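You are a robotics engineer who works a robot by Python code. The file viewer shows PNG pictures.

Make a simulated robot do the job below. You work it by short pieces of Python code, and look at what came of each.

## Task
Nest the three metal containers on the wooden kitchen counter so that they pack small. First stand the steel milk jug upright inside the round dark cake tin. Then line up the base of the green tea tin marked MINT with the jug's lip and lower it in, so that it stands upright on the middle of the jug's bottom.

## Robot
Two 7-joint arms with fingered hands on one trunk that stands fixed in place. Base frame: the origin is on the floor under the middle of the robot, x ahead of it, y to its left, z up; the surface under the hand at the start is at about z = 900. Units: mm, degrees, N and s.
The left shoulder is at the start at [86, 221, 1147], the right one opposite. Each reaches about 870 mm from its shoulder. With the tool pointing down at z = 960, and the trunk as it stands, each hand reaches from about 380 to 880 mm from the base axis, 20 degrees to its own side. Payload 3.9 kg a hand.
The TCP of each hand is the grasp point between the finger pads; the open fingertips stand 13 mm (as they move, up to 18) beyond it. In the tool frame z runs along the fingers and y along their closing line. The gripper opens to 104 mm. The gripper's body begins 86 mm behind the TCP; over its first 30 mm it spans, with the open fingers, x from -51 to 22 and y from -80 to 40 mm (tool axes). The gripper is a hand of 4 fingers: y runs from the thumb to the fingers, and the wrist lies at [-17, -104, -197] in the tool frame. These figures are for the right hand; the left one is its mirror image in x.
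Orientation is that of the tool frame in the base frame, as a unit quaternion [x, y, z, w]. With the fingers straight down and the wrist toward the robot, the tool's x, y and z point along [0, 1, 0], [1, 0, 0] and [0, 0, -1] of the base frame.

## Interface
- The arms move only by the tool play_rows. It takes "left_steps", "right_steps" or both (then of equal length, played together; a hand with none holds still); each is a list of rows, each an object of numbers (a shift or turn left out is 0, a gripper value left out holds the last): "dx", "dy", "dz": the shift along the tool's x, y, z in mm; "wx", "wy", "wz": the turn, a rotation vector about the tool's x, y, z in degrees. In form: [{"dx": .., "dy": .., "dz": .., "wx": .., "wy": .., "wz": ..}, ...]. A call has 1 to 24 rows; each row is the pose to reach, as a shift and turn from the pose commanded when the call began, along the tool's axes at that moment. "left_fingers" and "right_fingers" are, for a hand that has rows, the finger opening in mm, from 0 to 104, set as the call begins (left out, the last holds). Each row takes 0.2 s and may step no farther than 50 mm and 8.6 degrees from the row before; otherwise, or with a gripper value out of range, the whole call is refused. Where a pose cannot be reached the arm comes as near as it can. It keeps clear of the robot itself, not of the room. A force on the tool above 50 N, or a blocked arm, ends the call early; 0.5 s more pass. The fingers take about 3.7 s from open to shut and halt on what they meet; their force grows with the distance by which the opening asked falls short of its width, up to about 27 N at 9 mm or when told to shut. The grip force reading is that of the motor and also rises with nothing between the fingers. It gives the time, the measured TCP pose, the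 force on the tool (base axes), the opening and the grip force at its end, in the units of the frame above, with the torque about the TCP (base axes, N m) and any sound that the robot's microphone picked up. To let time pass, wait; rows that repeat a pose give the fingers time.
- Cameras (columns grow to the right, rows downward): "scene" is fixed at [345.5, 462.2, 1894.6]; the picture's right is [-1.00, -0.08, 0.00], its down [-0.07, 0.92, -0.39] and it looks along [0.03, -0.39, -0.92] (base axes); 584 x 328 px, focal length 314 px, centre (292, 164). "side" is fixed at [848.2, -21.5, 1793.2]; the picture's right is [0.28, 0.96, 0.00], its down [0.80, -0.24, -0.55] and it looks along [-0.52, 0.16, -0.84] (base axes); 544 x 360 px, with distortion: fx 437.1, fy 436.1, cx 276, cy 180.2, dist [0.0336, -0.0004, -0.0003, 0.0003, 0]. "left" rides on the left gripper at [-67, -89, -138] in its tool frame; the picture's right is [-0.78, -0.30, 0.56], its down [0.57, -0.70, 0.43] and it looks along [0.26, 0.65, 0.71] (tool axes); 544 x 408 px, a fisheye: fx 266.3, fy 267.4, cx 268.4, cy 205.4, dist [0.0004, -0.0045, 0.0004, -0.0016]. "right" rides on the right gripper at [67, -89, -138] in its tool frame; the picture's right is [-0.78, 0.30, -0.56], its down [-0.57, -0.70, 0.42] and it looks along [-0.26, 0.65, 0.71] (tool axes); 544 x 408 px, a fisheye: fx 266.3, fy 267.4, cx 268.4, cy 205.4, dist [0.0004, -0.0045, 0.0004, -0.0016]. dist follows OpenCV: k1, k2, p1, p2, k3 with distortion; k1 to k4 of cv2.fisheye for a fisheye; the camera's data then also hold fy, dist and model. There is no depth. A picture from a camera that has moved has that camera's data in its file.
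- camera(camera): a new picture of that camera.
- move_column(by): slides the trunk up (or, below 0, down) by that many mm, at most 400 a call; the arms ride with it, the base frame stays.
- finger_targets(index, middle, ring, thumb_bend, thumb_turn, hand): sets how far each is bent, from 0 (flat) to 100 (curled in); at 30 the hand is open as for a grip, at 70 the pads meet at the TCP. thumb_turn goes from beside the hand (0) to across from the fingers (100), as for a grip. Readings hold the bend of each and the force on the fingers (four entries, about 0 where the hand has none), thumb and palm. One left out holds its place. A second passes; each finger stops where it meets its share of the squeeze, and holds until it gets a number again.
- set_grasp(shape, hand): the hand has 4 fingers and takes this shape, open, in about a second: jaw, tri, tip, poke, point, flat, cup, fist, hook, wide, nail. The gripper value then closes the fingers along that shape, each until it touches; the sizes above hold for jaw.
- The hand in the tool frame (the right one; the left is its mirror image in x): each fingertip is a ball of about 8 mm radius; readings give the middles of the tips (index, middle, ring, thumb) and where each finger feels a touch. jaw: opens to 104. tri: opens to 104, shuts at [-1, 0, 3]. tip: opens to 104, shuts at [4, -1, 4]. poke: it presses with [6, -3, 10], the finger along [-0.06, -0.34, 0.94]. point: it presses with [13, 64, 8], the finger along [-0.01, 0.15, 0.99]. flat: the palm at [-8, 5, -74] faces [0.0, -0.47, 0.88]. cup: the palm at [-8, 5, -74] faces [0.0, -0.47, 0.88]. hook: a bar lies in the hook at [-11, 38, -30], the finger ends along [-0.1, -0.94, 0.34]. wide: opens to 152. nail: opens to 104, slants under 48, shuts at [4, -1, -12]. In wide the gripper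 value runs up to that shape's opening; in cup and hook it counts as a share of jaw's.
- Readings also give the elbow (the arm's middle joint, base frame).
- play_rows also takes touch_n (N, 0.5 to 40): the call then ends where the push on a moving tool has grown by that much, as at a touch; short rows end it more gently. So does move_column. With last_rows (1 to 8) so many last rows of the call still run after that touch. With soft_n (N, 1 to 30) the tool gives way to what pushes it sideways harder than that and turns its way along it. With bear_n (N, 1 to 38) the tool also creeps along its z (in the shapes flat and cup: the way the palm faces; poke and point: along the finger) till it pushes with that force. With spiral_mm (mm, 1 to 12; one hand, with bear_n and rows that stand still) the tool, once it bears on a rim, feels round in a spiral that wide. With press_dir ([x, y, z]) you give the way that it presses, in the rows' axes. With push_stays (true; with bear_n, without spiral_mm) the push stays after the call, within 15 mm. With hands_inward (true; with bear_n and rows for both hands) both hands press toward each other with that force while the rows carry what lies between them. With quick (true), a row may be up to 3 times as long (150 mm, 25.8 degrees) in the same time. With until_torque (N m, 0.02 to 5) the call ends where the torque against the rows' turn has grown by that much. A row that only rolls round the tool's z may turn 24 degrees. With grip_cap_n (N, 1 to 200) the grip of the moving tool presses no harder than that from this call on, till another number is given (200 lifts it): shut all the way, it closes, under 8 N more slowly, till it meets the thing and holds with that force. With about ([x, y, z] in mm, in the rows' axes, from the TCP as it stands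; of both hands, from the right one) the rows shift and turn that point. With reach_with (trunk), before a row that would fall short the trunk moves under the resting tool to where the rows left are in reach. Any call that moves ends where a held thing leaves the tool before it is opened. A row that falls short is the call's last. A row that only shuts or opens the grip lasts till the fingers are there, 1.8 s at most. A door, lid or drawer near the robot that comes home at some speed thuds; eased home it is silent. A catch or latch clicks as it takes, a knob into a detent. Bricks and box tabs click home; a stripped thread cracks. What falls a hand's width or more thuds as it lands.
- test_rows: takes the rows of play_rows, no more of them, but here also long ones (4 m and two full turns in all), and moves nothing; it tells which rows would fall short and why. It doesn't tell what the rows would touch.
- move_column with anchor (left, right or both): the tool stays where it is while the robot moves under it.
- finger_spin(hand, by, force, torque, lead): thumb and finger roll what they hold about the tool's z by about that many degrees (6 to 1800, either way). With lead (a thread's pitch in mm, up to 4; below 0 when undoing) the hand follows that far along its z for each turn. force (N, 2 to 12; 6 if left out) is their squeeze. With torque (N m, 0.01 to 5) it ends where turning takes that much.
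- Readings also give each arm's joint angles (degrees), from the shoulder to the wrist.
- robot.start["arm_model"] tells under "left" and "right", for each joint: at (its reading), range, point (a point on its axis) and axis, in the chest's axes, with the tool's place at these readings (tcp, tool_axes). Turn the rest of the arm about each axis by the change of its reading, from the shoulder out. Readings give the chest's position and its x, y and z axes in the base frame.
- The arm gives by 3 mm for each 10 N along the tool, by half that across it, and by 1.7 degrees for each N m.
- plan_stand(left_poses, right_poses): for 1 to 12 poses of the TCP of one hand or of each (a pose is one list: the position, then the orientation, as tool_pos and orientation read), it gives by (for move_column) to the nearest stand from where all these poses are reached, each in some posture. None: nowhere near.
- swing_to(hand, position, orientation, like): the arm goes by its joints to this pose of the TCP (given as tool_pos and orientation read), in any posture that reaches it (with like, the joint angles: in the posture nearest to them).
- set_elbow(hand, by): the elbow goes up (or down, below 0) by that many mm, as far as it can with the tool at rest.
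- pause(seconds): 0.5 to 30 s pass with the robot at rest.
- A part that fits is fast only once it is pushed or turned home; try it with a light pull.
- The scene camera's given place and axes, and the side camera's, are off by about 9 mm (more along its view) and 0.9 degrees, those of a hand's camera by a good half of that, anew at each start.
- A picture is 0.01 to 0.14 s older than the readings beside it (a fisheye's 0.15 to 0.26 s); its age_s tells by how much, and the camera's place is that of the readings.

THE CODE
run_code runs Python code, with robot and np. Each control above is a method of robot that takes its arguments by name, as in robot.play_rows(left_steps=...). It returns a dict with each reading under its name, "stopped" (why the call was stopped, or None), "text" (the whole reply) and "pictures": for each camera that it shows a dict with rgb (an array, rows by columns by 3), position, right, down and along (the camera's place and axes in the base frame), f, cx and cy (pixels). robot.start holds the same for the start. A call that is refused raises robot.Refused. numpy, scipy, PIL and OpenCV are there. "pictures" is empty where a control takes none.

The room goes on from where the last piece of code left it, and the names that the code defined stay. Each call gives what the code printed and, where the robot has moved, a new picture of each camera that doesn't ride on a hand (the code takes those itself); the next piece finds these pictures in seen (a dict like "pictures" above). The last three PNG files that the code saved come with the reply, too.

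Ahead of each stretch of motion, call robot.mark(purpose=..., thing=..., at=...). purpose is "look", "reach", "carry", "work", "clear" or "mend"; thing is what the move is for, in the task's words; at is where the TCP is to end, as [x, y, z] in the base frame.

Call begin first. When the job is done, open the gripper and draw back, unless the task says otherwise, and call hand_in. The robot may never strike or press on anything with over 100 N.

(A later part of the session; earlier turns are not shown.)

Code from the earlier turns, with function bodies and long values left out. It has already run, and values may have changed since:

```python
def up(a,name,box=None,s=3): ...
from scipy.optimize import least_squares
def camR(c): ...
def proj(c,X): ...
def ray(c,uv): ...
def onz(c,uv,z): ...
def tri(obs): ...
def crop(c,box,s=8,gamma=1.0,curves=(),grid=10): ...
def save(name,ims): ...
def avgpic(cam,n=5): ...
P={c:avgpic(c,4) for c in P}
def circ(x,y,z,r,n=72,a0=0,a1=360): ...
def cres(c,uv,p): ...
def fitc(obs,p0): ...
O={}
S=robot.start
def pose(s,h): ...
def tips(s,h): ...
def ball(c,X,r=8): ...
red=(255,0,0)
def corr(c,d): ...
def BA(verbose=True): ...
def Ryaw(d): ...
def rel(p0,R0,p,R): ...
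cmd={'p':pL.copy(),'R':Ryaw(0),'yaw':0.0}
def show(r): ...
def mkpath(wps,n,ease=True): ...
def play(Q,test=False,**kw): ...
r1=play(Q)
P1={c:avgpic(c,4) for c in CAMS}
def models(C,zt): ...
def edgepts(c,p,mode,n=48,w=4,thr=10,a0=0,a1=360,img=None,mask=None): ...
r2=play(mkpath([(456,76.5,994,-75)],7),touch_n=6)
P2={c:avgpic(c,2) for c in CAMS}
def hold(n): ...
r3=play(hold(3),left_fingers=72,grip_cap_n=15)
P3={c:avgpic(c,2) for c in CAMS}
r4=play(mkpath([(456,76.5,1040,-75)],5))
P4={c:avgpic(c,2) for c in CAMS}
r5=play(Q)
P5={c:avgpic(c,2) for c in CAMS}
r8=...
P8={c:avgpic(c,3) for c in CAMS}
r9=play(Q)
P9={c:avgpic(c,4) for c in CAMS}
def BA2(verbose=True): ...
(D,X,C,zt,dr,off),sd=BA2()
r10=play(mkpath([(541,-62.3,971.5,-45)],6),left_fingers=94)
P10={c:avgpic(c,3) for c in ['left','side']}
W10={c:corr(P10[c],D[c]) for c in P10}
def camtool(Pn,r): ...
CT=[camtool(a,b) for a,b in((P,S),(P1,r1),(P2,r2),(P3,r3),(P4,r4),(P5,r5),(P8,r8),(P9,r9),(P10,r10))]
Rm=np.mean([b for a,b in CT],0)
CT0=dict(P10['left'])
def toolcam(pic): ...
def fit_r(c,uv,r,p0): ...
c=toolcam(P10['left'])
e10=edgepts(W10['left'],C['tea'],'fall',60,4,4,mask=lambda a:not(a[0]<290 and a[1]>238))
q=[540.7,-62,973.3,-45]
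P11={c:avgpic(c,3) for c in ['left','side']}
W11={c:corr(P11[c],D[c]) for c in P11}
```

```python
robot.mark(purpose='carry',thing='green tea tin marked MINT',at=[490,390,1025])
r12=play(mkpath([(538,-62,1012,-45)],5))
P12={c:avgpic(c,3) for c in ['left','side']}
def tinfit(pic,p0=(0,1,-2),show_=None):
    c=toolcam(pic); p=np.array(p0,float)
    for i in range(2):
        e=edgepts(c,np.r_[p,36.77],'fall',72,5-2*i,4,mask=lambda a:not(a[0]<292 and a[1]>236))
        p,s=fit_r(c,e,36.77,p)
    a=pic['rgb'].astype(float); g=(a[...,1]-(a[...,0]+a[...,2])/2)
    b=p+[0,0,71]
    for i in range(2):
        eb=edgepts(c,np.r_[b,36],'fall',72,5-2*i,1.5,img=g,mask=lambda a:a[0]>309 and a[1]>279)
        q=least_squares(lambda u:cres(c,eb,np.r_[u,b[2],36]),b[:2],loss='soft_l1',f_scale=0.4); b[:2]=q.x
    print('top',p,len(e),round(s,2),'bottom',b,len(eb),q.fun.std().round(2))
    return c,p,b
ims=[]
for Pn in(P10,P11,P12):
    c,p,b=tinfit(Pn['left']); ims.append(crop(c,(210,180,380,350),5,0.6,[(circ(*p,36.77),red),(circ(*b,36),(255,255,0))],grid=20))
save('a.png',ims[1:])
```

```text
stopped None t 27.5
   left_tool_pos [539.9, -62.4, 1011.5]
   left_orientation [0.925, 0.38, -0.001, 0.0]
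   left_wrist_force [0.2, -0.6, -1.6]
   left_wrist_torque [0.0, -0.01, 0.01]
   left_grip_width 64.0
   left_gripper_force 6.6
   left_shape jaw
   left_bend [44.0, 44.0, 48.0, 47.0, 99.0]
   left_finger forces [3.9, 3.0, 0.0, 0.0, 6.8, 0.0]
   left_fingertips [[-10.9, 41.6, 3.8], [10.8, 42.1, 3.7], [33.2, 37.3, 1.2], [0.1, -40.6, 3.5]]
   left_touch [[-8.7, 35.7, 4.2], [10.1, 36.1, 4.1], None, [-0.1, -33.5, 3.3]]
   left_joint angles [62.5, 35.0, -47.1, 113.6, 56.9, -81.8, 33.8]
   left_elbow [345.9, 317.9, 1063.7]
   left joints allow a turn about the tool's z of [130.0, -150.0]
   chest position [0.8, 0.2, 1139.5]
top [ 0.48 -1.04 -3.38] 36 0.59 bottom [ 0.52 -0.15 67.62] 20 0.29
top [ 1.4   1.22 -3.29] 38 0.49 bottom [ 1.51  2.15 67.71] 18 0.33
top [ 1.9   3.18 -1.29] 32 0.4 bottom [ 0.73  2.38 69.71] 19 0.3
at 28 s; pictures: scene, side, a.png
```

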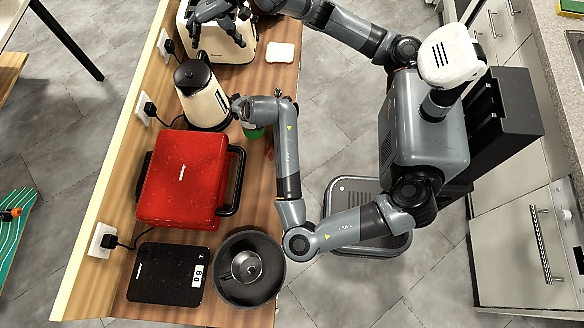

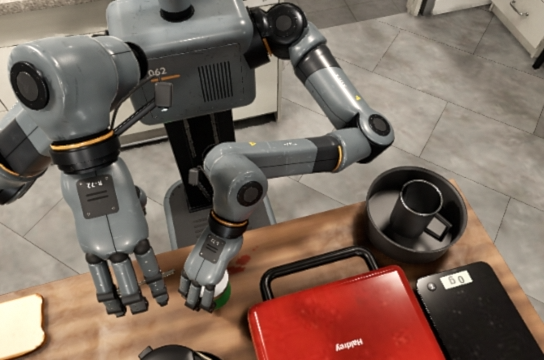

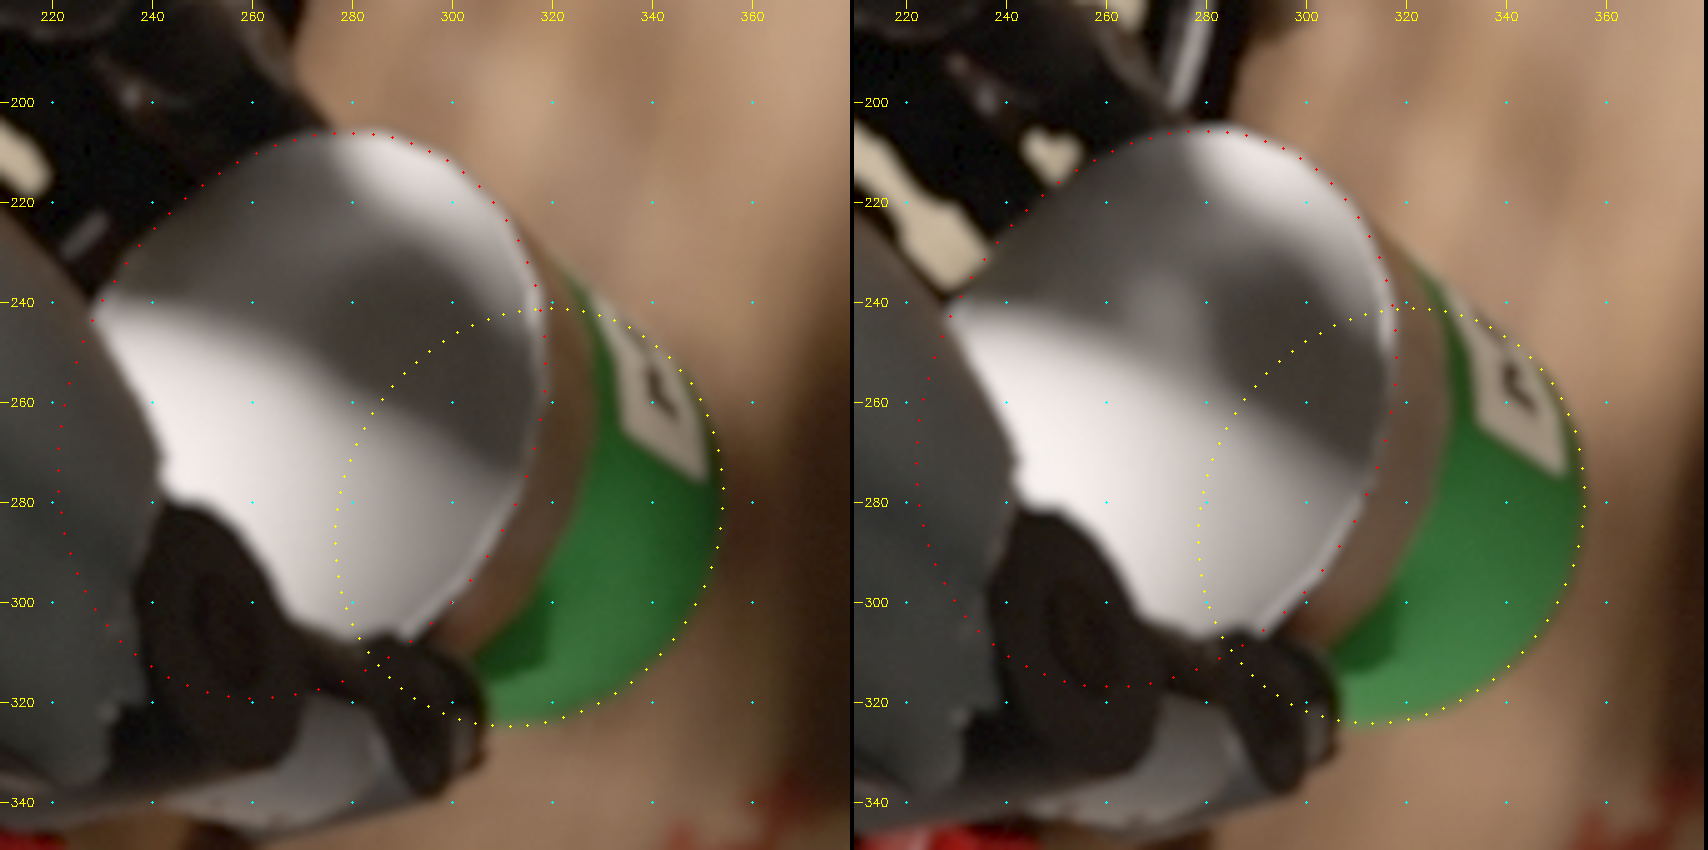

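```python
Q=mkpath([(518,-45,1070,-45),(496,60,1106,-45),(490,290,1110,-45),(489.3,380,1102,-45),(489.3,390.5,1090,-45)],21); print(Q)
r13=play(Q,left_fingers=57)
P13={c:avgpic(c,4) for c in ['left','side','scene']}; W13={c:corr(P13[c],D[c]) for c in P13}
c,p,b=tinfit(P13['left'])
pp,RRt=pose(r13,'left'); jt=(C['jug2'][:3]-pp)@RRt; print('jug in tool pred',jt)
save('a.png',[crop(c,(210,180,400,370),6,0.6,[(circ(*p,36.77),red),(circ(*b,36),(255,255,0)),(circ(*jt,40.96),(0,128,255))],grid=20)])
save('b.png',[crop(W13['side'],(385,140,465,245),10,0.7)])
```

```text
[[ 534.69  -61.27 1022.45  -45.  ]
 [ 530.13  -58.85 1036.8   -45.  ]
 [ 524.62  -53.9  1053.33  -45.  ]
 [ 518.78  -46.23 1068.36  -45.  ]
 [ 512.76  -33.08 1080.    -45.  ]
 [ 506.17   -9.35 1091.35  -45.  ]
 [ 500.13   22.27 1100.71  -45.  ]
 [ 496.25   55.94 1105.79  -45.  ]
 [ 494.67   87.91 1106.98  -45.  ]
 [ 493.37  121.33 1107.95  -45.  ]
 [ 492.33  155.55 1108.72  -45.  ]
 [ 491.52  189.76 1109.3   -45.  ]
 [ 490.9   223.18 1109.69  -45.  ]
 [ 490.42  255.04 1109.92  -45.  ]
 [ 490.06  284.68 1110.    -45.  ]
 [ 489.76  312.57 1109.61  -45.  ]
 [ 489.52  338.33 1108.14  -45.  ]
 [ 489.37  359.35 1105.89  -45.  ]
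 [ 489.31  374.7  1103.24  -45.  ]
 [ 489.3   384.65 1098.45  -45.  ]
 [ 489.3   390.5  1090.    -45.  ]]
stopped None t 32.3
   left_tool_pos [488.0, 391.2, 1087.8]
   left_orientation [0.925, 0.38, -0.001, 0.0]
   left_wrist_force [0.2, 0.5, -1.4]
   left_wrist_torque [0.01, 0.01, 0.0]
   left_grip_width 63.7
   left_gripper_force 12.2
   left_shape jaw
   left_bend [44.0, 44.0, 48.0, 47.0, 100.0]
   left_finger forces [6.3, 4.7, 0.0, 0.0, 10.7, 0.0]
   left_fingertips [[-10.9, 41.6, 3.8], [10.8, 42.1, 3.7], [32.8, 35.9, 1.4], [0.1, -40.6, 3.5]]
   left_touch [[-8.6, 36.5, 4.2], [9.8, 36.1, 3.5], None, [-0.4, -33.2, 3.0]]
   left_joint angles [17.4, 69.0, 22.8, 111.0, 96.6, -98.8, -16.6]
   left_elbow [154.9, 491.5, 1062.9]
   left joints allow a turn about the tool's z of [70.0, -120.0]
   chest position [0.2, -0.1, 1138.8]
top [ 1.33  2.43 -3.04] 38 0.39 bottom [ 0.65  1.96 67.96] 19 0.23
jug in tool pred [ 1.07  2.94 75.15]
at 32 s; pictures: scene, side, a.png, b.png
```

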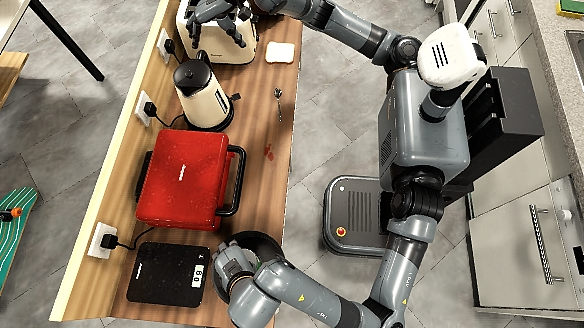

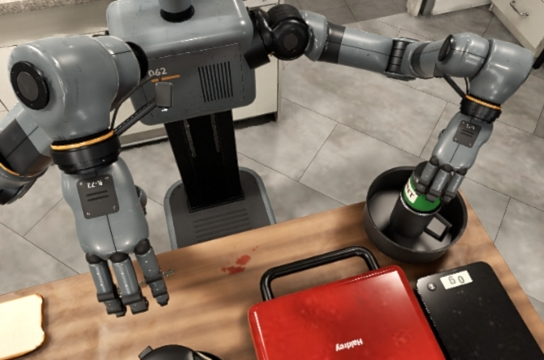

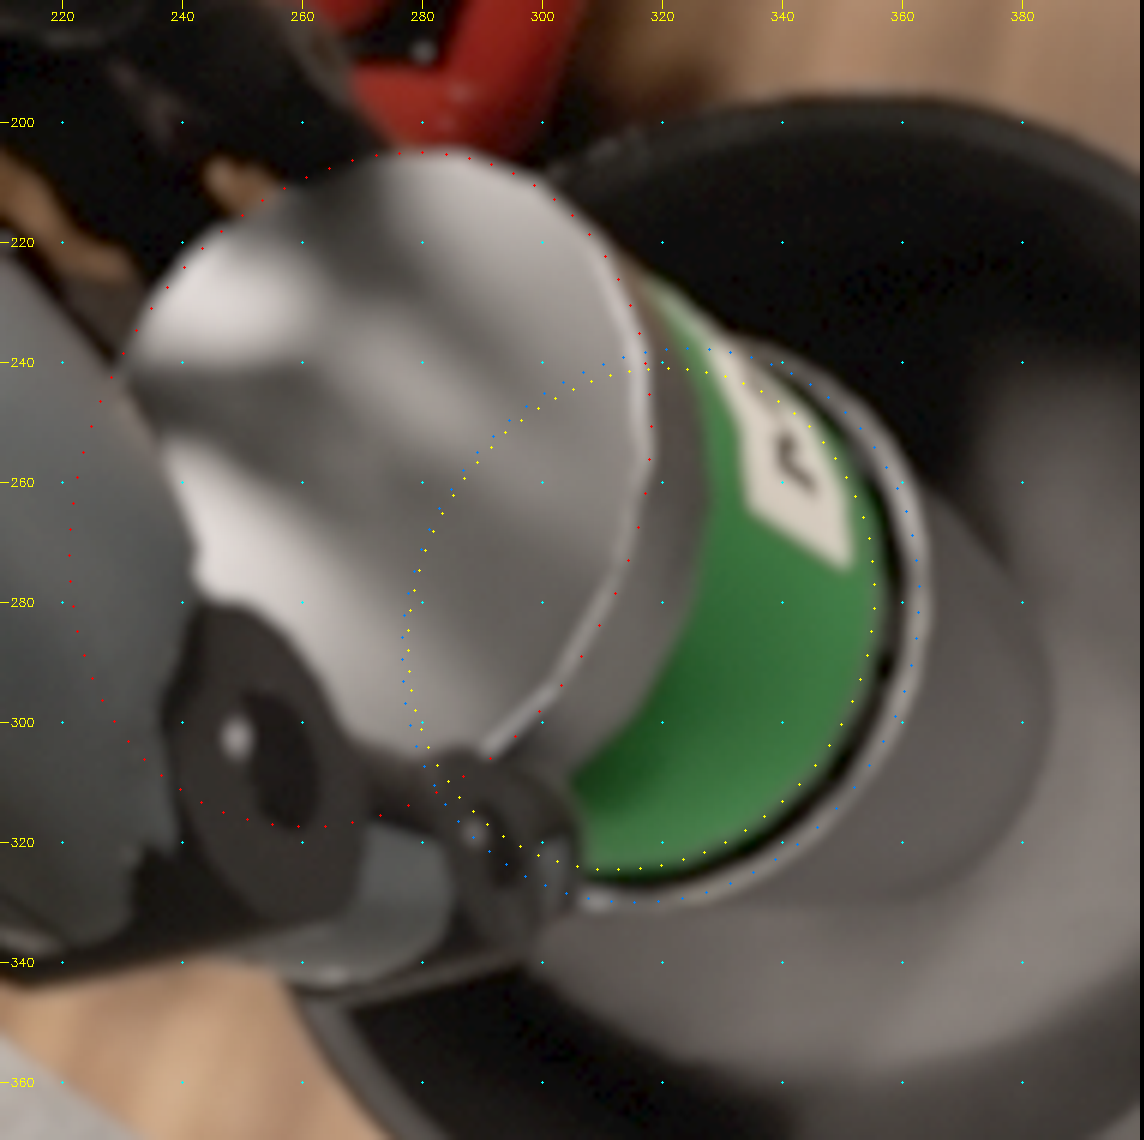

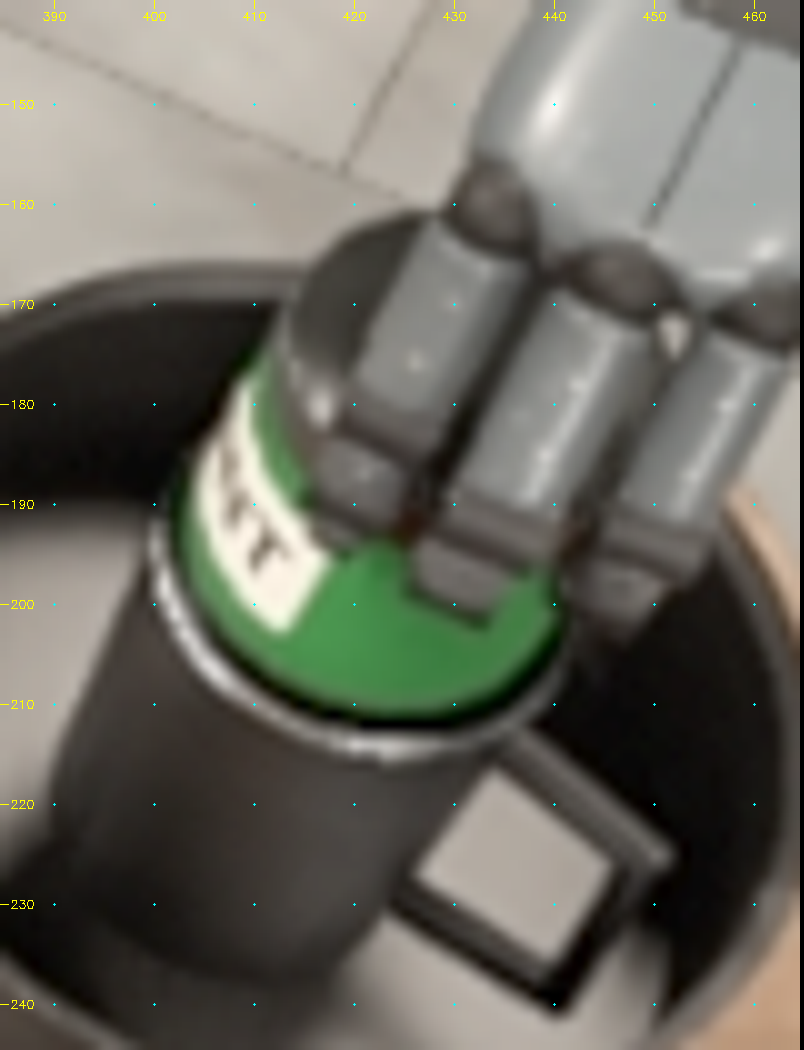

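```python
ej=edgepts(c,np.r_[jt,40.96],'ridge',72,3,5,mask=lambda a:a[0]>312 and (a[1]>300 or a[0]>338))
a=P13['side']['rgb'].astype(float); g=(a[...,1]-(a[...,0]+a[...,2])/2)
bw=pp+RRt@b
es=edgepts(W13['side'],np.r_[bw,36],'fall',48,2.5,8,img=a[...,1],mask=lambda a:a[1]>199 and a[0]>409)
ejs=edgepts(W13['side'],C['jug2'],'ridge',48,2,8,mask=lambda a:a[1]>195 and a[0]<436)
js=least_squares(lambda u:cres(W13['side'],ejs,np.r_[u,C['jug2'][2:]]),C['jug2'][:2]).x; print('jug side',js)
for dz in(-3,0,3):
    q=least_squares(lambda u:cres(c,ej,np.r_[u,jt[2]+dz,40.96]),jt[:2],loss='soft_l1',f_scale=0.4)
    q2=least_squares(lambda u:cres(W13['side'],es,np.r_[u,bw[2]+dz,36]),bw[:2],loss='soft_l1',f_scale=0.4)
    print('gap',jt[2]+dz-b[2],'hand cam: jug-tin (base)',RRt[:2,:2]@(q.x-b[:2]),q.fun.std().round(2),' side: ',js-q2.x,q2.fun.std().round(2))
```

```text
jug side [490.8  389.87]
gap 4.186357545214378 hand cam: jug-tin (base) [-0.11 -0.3 ] 0.15  side:  [ 1.04 -0.11] 0.16
gap 7.186357545214378 hand cam: jug-tin (base) [ 0.71 -0.53] 0.26  side:  [-0.18  1.51] 0.16
gap 10.186357545214378 hand cam: jug-tin (base) [ 1.55 -0.75] 0.42  side:  [-1.39  3.13] 0.15
at 32 s; pictures: none, as the robot has not moved
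```

```python
zs=[1087,1084,1080,1075,1070,1065,1060,1055,1050,1045,1040,1036,1033,1031,1029.5,1028,1026.5,1025]
Q=[[489.9,390.4,z,-45] for z in zs]
r14=play(Q,touch_n=3)
P14={c:avgpic(c,3) for c in ['left','side']}; W14={c:corr(P14[c],D[c]) for c in P14}
m=[(circ(*C['jug2']),(0,128,255))]
save('a.png',[crop(W14['left'],(190,170,400,370),5,0.6,m,grid=20),crop(W14['side'],(385,150,465,245),9,0.7,m)])
```

```text
stopped stopped in row 18 (left hand): the force on the tool changed by as much as was asked; the commanded pose now lies on the row's line, as far along as the tool got t 36.8
   left_tool_pos [490.5, 389.8, 1024.9]
   left_orientation [0.925, 0.38, -0.001, 0.0]
   left_wrist_force [0.2, -0.3, 0.3]
   left_wrist_torque [0.02, 0.0, 0.0]
   left_grip_width 63.8
   left_gripper_force 11.4
   left_shape jaw
   left_bend [44.0, 44.0, 48.0, 47.0, 99.0]
   left_finger forces [6.3, 5.5, 0.0, 0.0, 10.9, 0.0]
   left_fingertips [[-10.9, 41.6, 3.8], [10.8, 42.1, 3.7], [32.8, 35.9, 1.4], [0.1, -40.6, 3.5]]
   left_touch [[-9.5, 35.7, 4.1], [10.2, 37.0, 5.5], None, [0.3, -34.7, 3.1]]
   left_joint angles [9.9, 64.0, 22.0, 114.2, 91.2, -94.0, -20.2]
   left_elbow [134.0, 489.0, 1033.9]
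   left joints allow a turn about the tool's z of [160.0, -180.0]
   chest position [0.2, -0.1, 1138.8]
   stopped in row 18 (left hand) the force on the tool changed by as much as was asked; the commanded pose now lies on the row's line, as far along as the tool got
at 37 s; pictures: scene, side, a.png
```

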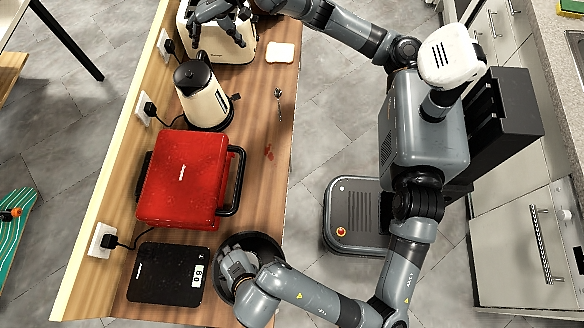

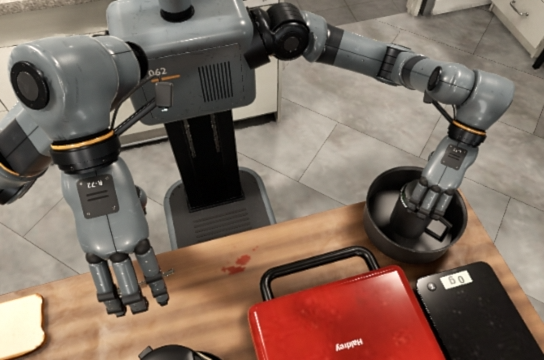

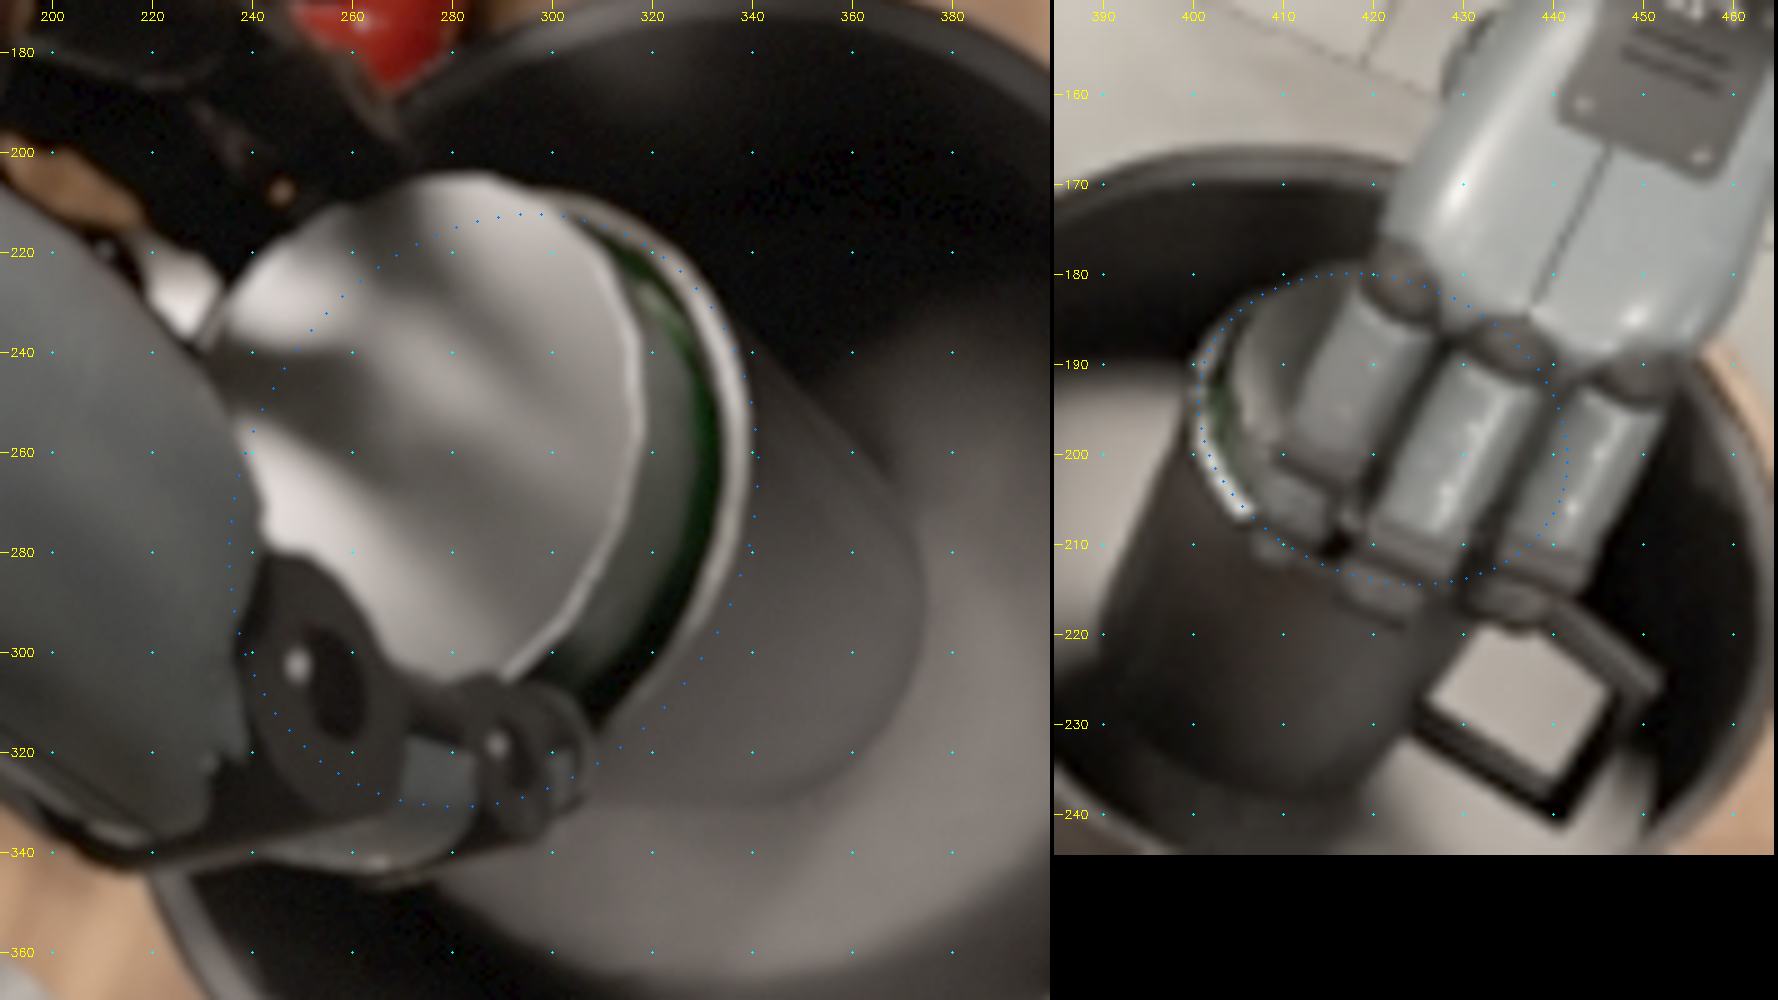

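```python
robot.mark(purpose='clear',thing='green tea tin marked MINT',at=[490.5,389.8,1025])
r15=play(hold(4),left_fingers=67)
print(r15['text'][:300])
P15={c:avgpic(c,3) for c in ['left','side']}; W15={c:corr(P15[c],D[c]) for c in P15}
save('a.png',[crop(W15['left'],(190,170,400,370),5,0.6,m,grid=20),crop(W15['side'],(385,150,465,245),9,0.7,m)])
```

```text
stopped None t 37.8
   left_tool_pos [490.7, 390.0, 1024.7]
   left_orientation [0.925, 0.38, -0.001, 0.0]
   left_wrist_force [-0.1, 0.1, 0.7]
   left_mean force [0.33, 0.03, -0.23]
   left_wrist_torque [-0.06, -0.03, 0.02]
   left_grip_width 67.2
   left_gripper_force 0.1
   left_shape jaw
   left_bend [43.0, 43.0, 48.0, 45.0, 99.0]
   left_finger forces [0.1, 0.1, 0.0, 0.0, 0.1, 0.1]
   left_fingertips [[-11.6, 42.2, 3.6], [11.8, 42.8, 3.4], [33.0, 36.8, 0.7], [-0.2, -41.2, 3.0]]
   left_joint angles [9.9, 64.0, 21.9, 114.1, 91.2, -94.0, -20.2]
   left_elbow [134.0, 489.0, 1033.9]
   left joints allow a turn about the tool's z of [160.0, -180.0]
   chest position [0.1, -0.1, 1138.8]
time_s: 37.8
left_tool_pos: [490.7, 390.0, 1024.7]
left_orientation: [0.925, 0.38, -0.001, 0.0]
left_wrist_force: [-0.1, 0.1, 0.7]
left_mean force: [0.33, 0.03, -0.23]
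left_wrist_torque: [-0.06, -0.03, 0.02]
left_grip_width: 67.2
left_gripper_force: 0.1
left_shape: jaw
left_bend: [43.0, 43.0, 48.0,
at 38 s; pictures: scene, side, a.png
```

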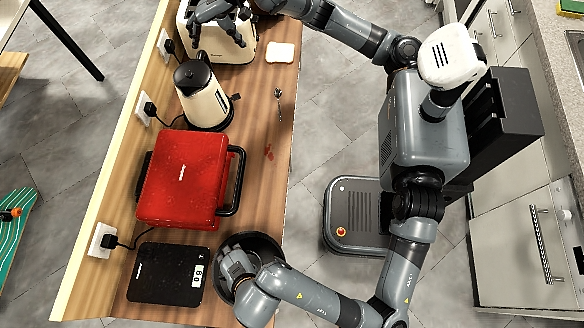

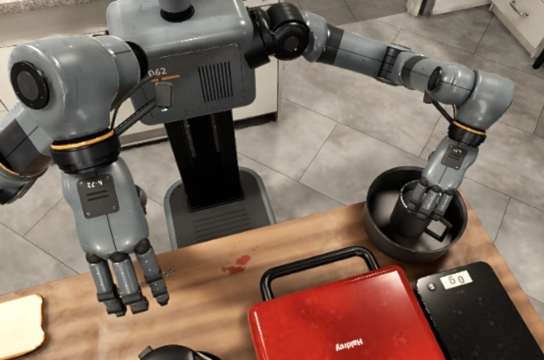

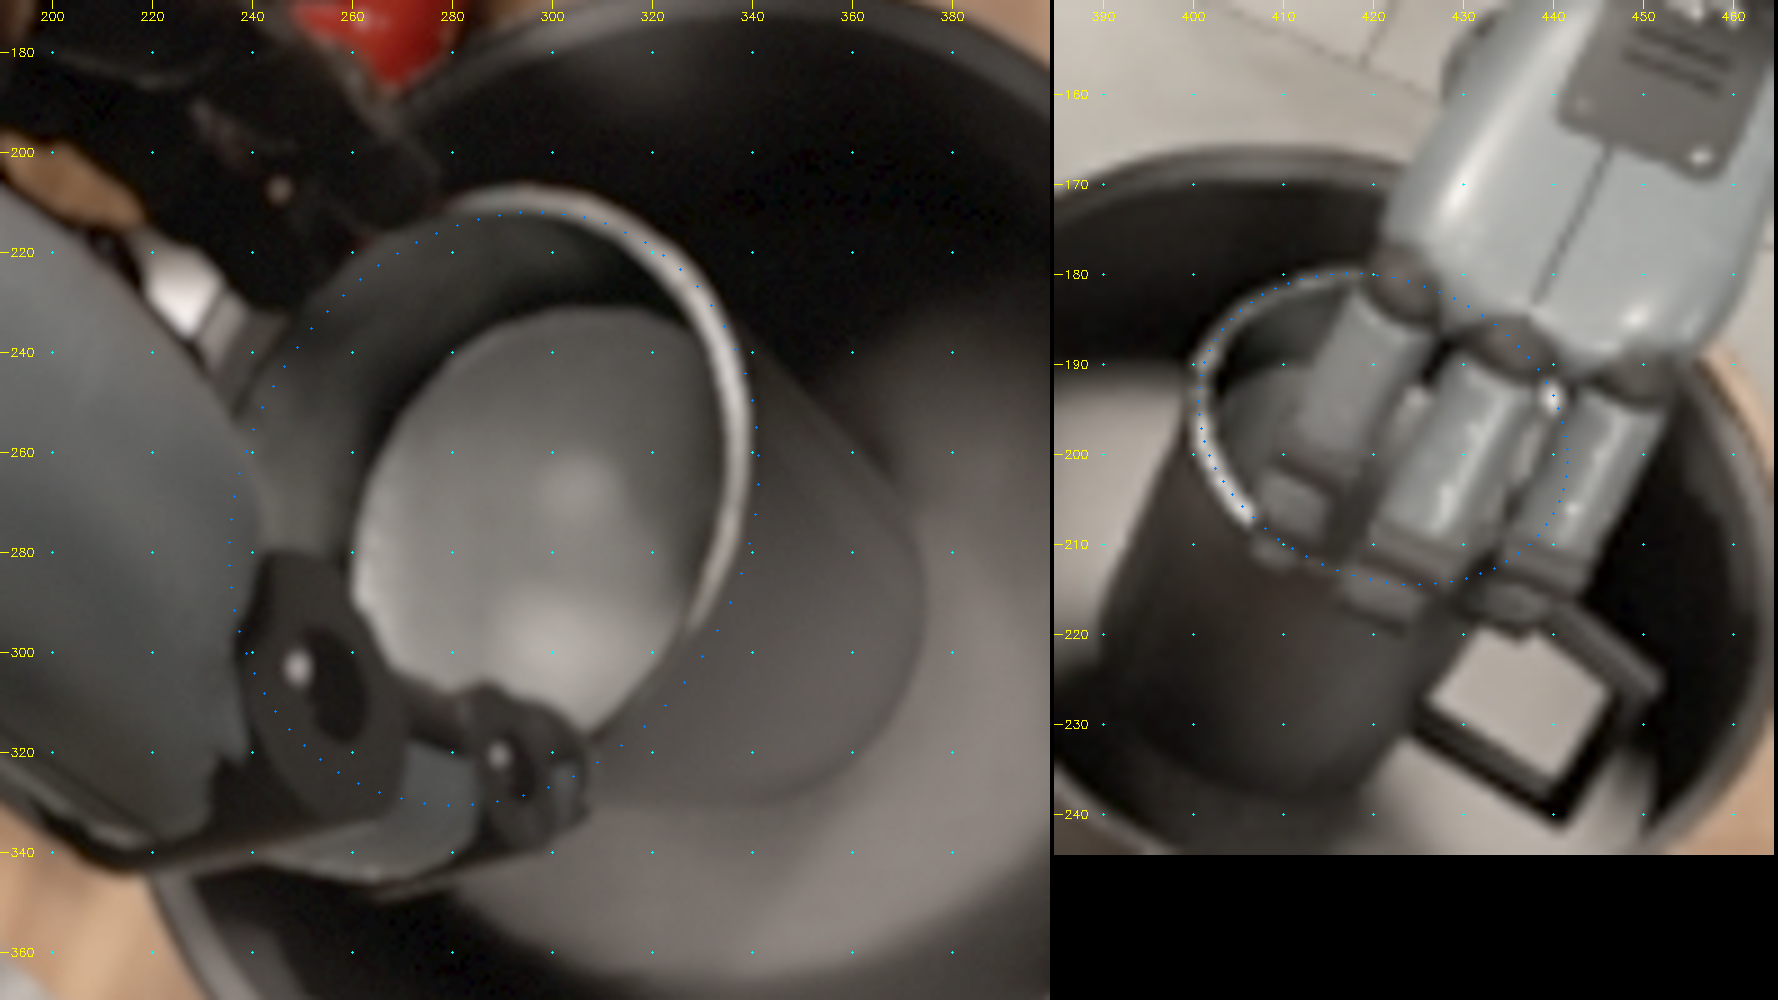

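```python
robot.mark(purpose='clear',thing='green tea tin marked MINT',at=[465,385,1160])
p=cmd['p']
r16=play(mkpath([(p[0],p[1],1065,-45),(465,385,1160,-45)],8),left_fingers=104)
P16={c:avgpic(c,4) for c in ['left','side','scene']}; W16={c:corr(P16[c],D[c]) for c in P16}
c=toolcam(P15['left'])
ej=edgepts(c,np.array([0,2,11,40.96]),'ridge',72,5,6,mask=lambda a:a[0]>282 and a[1]<296)
j,_=fit_r(c,ej,40.96,[0,2,11]); 
et=edgepts(c,np.array([1,2,43,36.77]),'fall',72,5,3,mask=lambda a:a[0]<322 and a[1]<284)
t,_=fit_r(c,et,36.77,[0,2,43]); print('in tool: lip',j,'tin top',t,'diff',t-j)
mm=[(circ(*C['jug2']),(0,128,255)),(circ(*C['jug2'][:2],981,36.77),red)]
u=proj(W16['left'],C['jug2'][:3])[0].astype(int)
save('a.png',[crop(W16['left'],(u[0]-60,u[1]-60,u[0]+60,u[1]+60),7,0.6,mm,grid=20),crop(W16['side'],(385,160,465,245),9,0.7,mm)])
d=np.abs(P16['side']['rgb'].astype(int)-P['side']['rgb']).clip(0,85).astype(np.uint8)*3
d2=np.abs(P16['scene']['rgb'].astype(int)-P['scene']['rgb']).clip(0,85).astype(np.uint8)*3
save('b.png',[d,d2])
```

```text
stopped None t 39.9
   left_tool_pos [463.0, 384.3, 1159.3]
   left_orientation [0.925, 0.38, -0.001, -0.001]
   left_wrist_force [0.0, 0.1, -0.3]
   left_wrist_torque [-0.01, -0.01, 0.01]
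   left_grip_width 96.5
   left_gripper_force 0.1
   left_shape jaw
   left_bend [32.0, 30.0, 30.0, 35.0, 98.0]
   left_finger forces [0.0, 0.1, 0.1, 0.0, 0.1, 0.0]
   left_fingertips [[-13.0, 57.0, 3.5], [11.8, 59.8, 4.5], [35.0, 59.1, 0.1], [-0.4, -59.8, 0.4]]
   left_joint angles [20.6, 79.3, 25.9, 109.2, 107.5, -100.3, -12.1]
   left_elbow [145.4, 504.1, 1116.9]
   left joints allow a turn about the tool's z of [60.0, -170.0]
   chest position [-0.2, -0.1, 1138.4]
in tool: lip [ 0.4   0.82 11.94] tin top [ 2.66  4.22 47.11] diff [ 2.26  3.39 35.18]
at 47 s; pictures: scene, side, a.png, b.png
```

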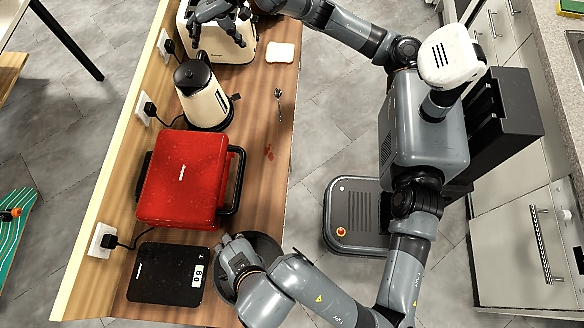

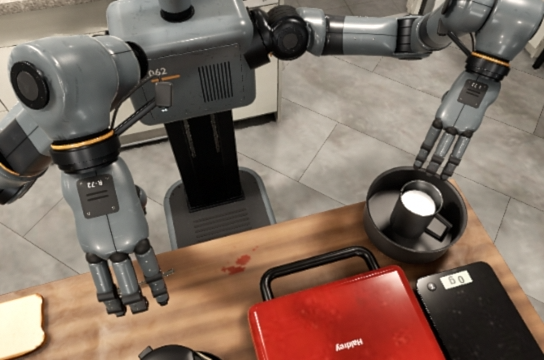

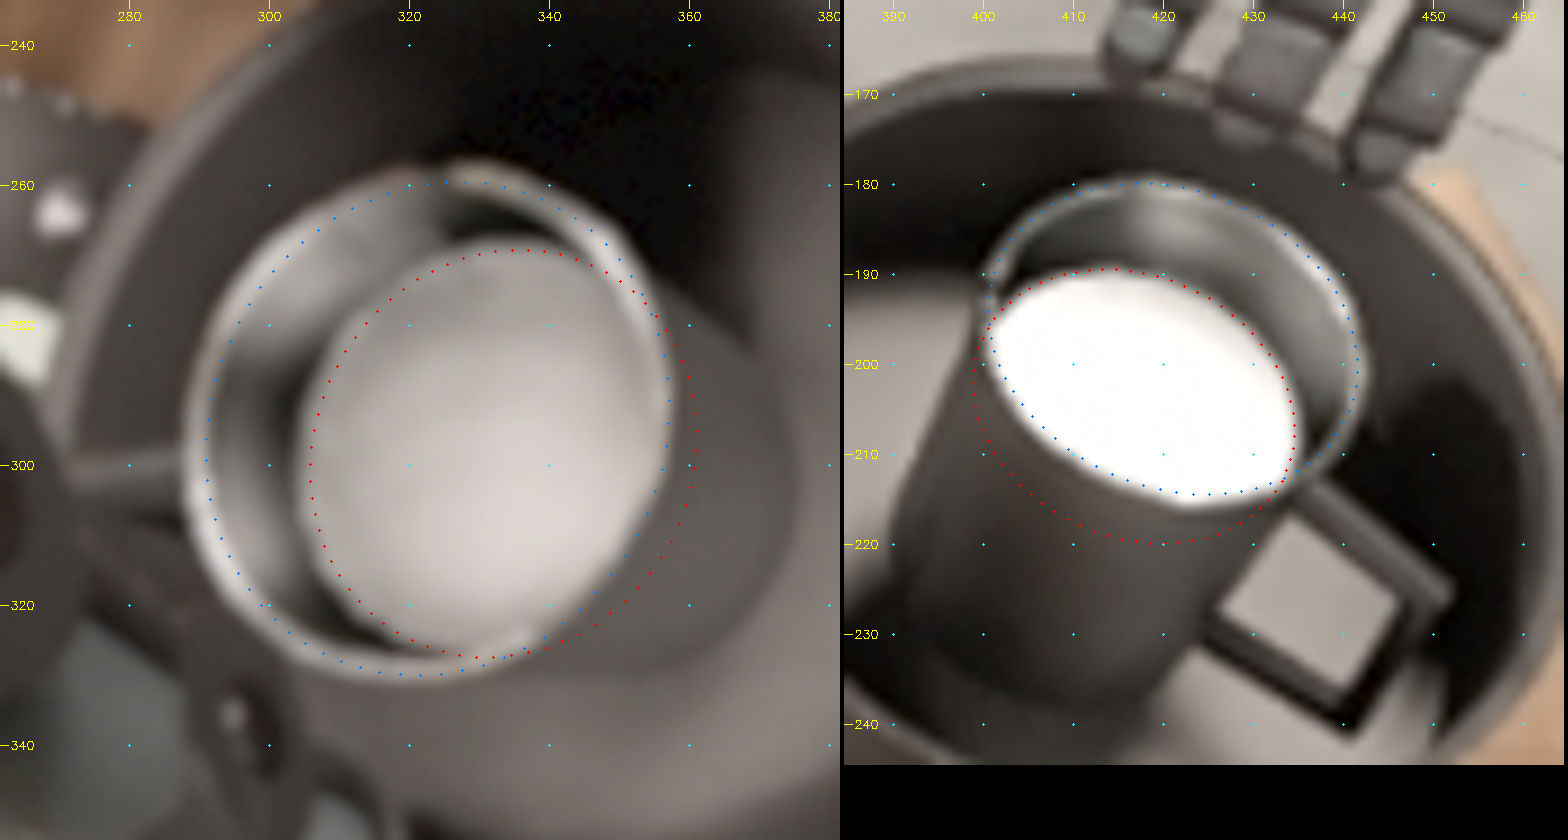

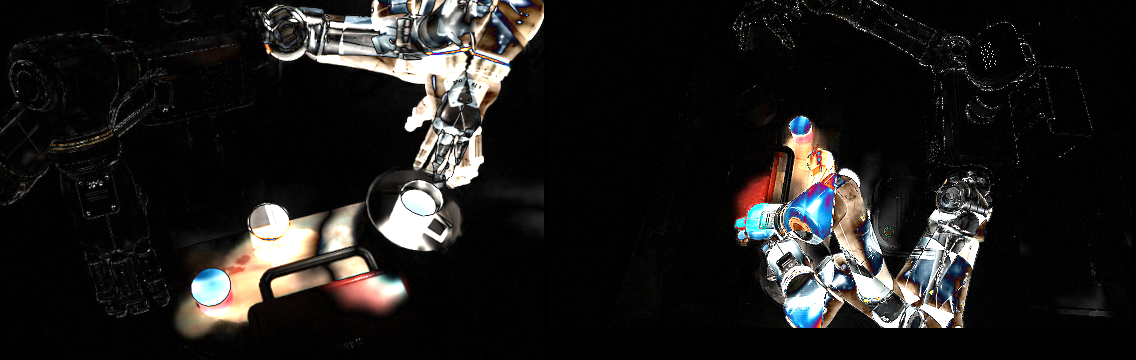

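Request:
hand_in()

```text
Handed in.
```

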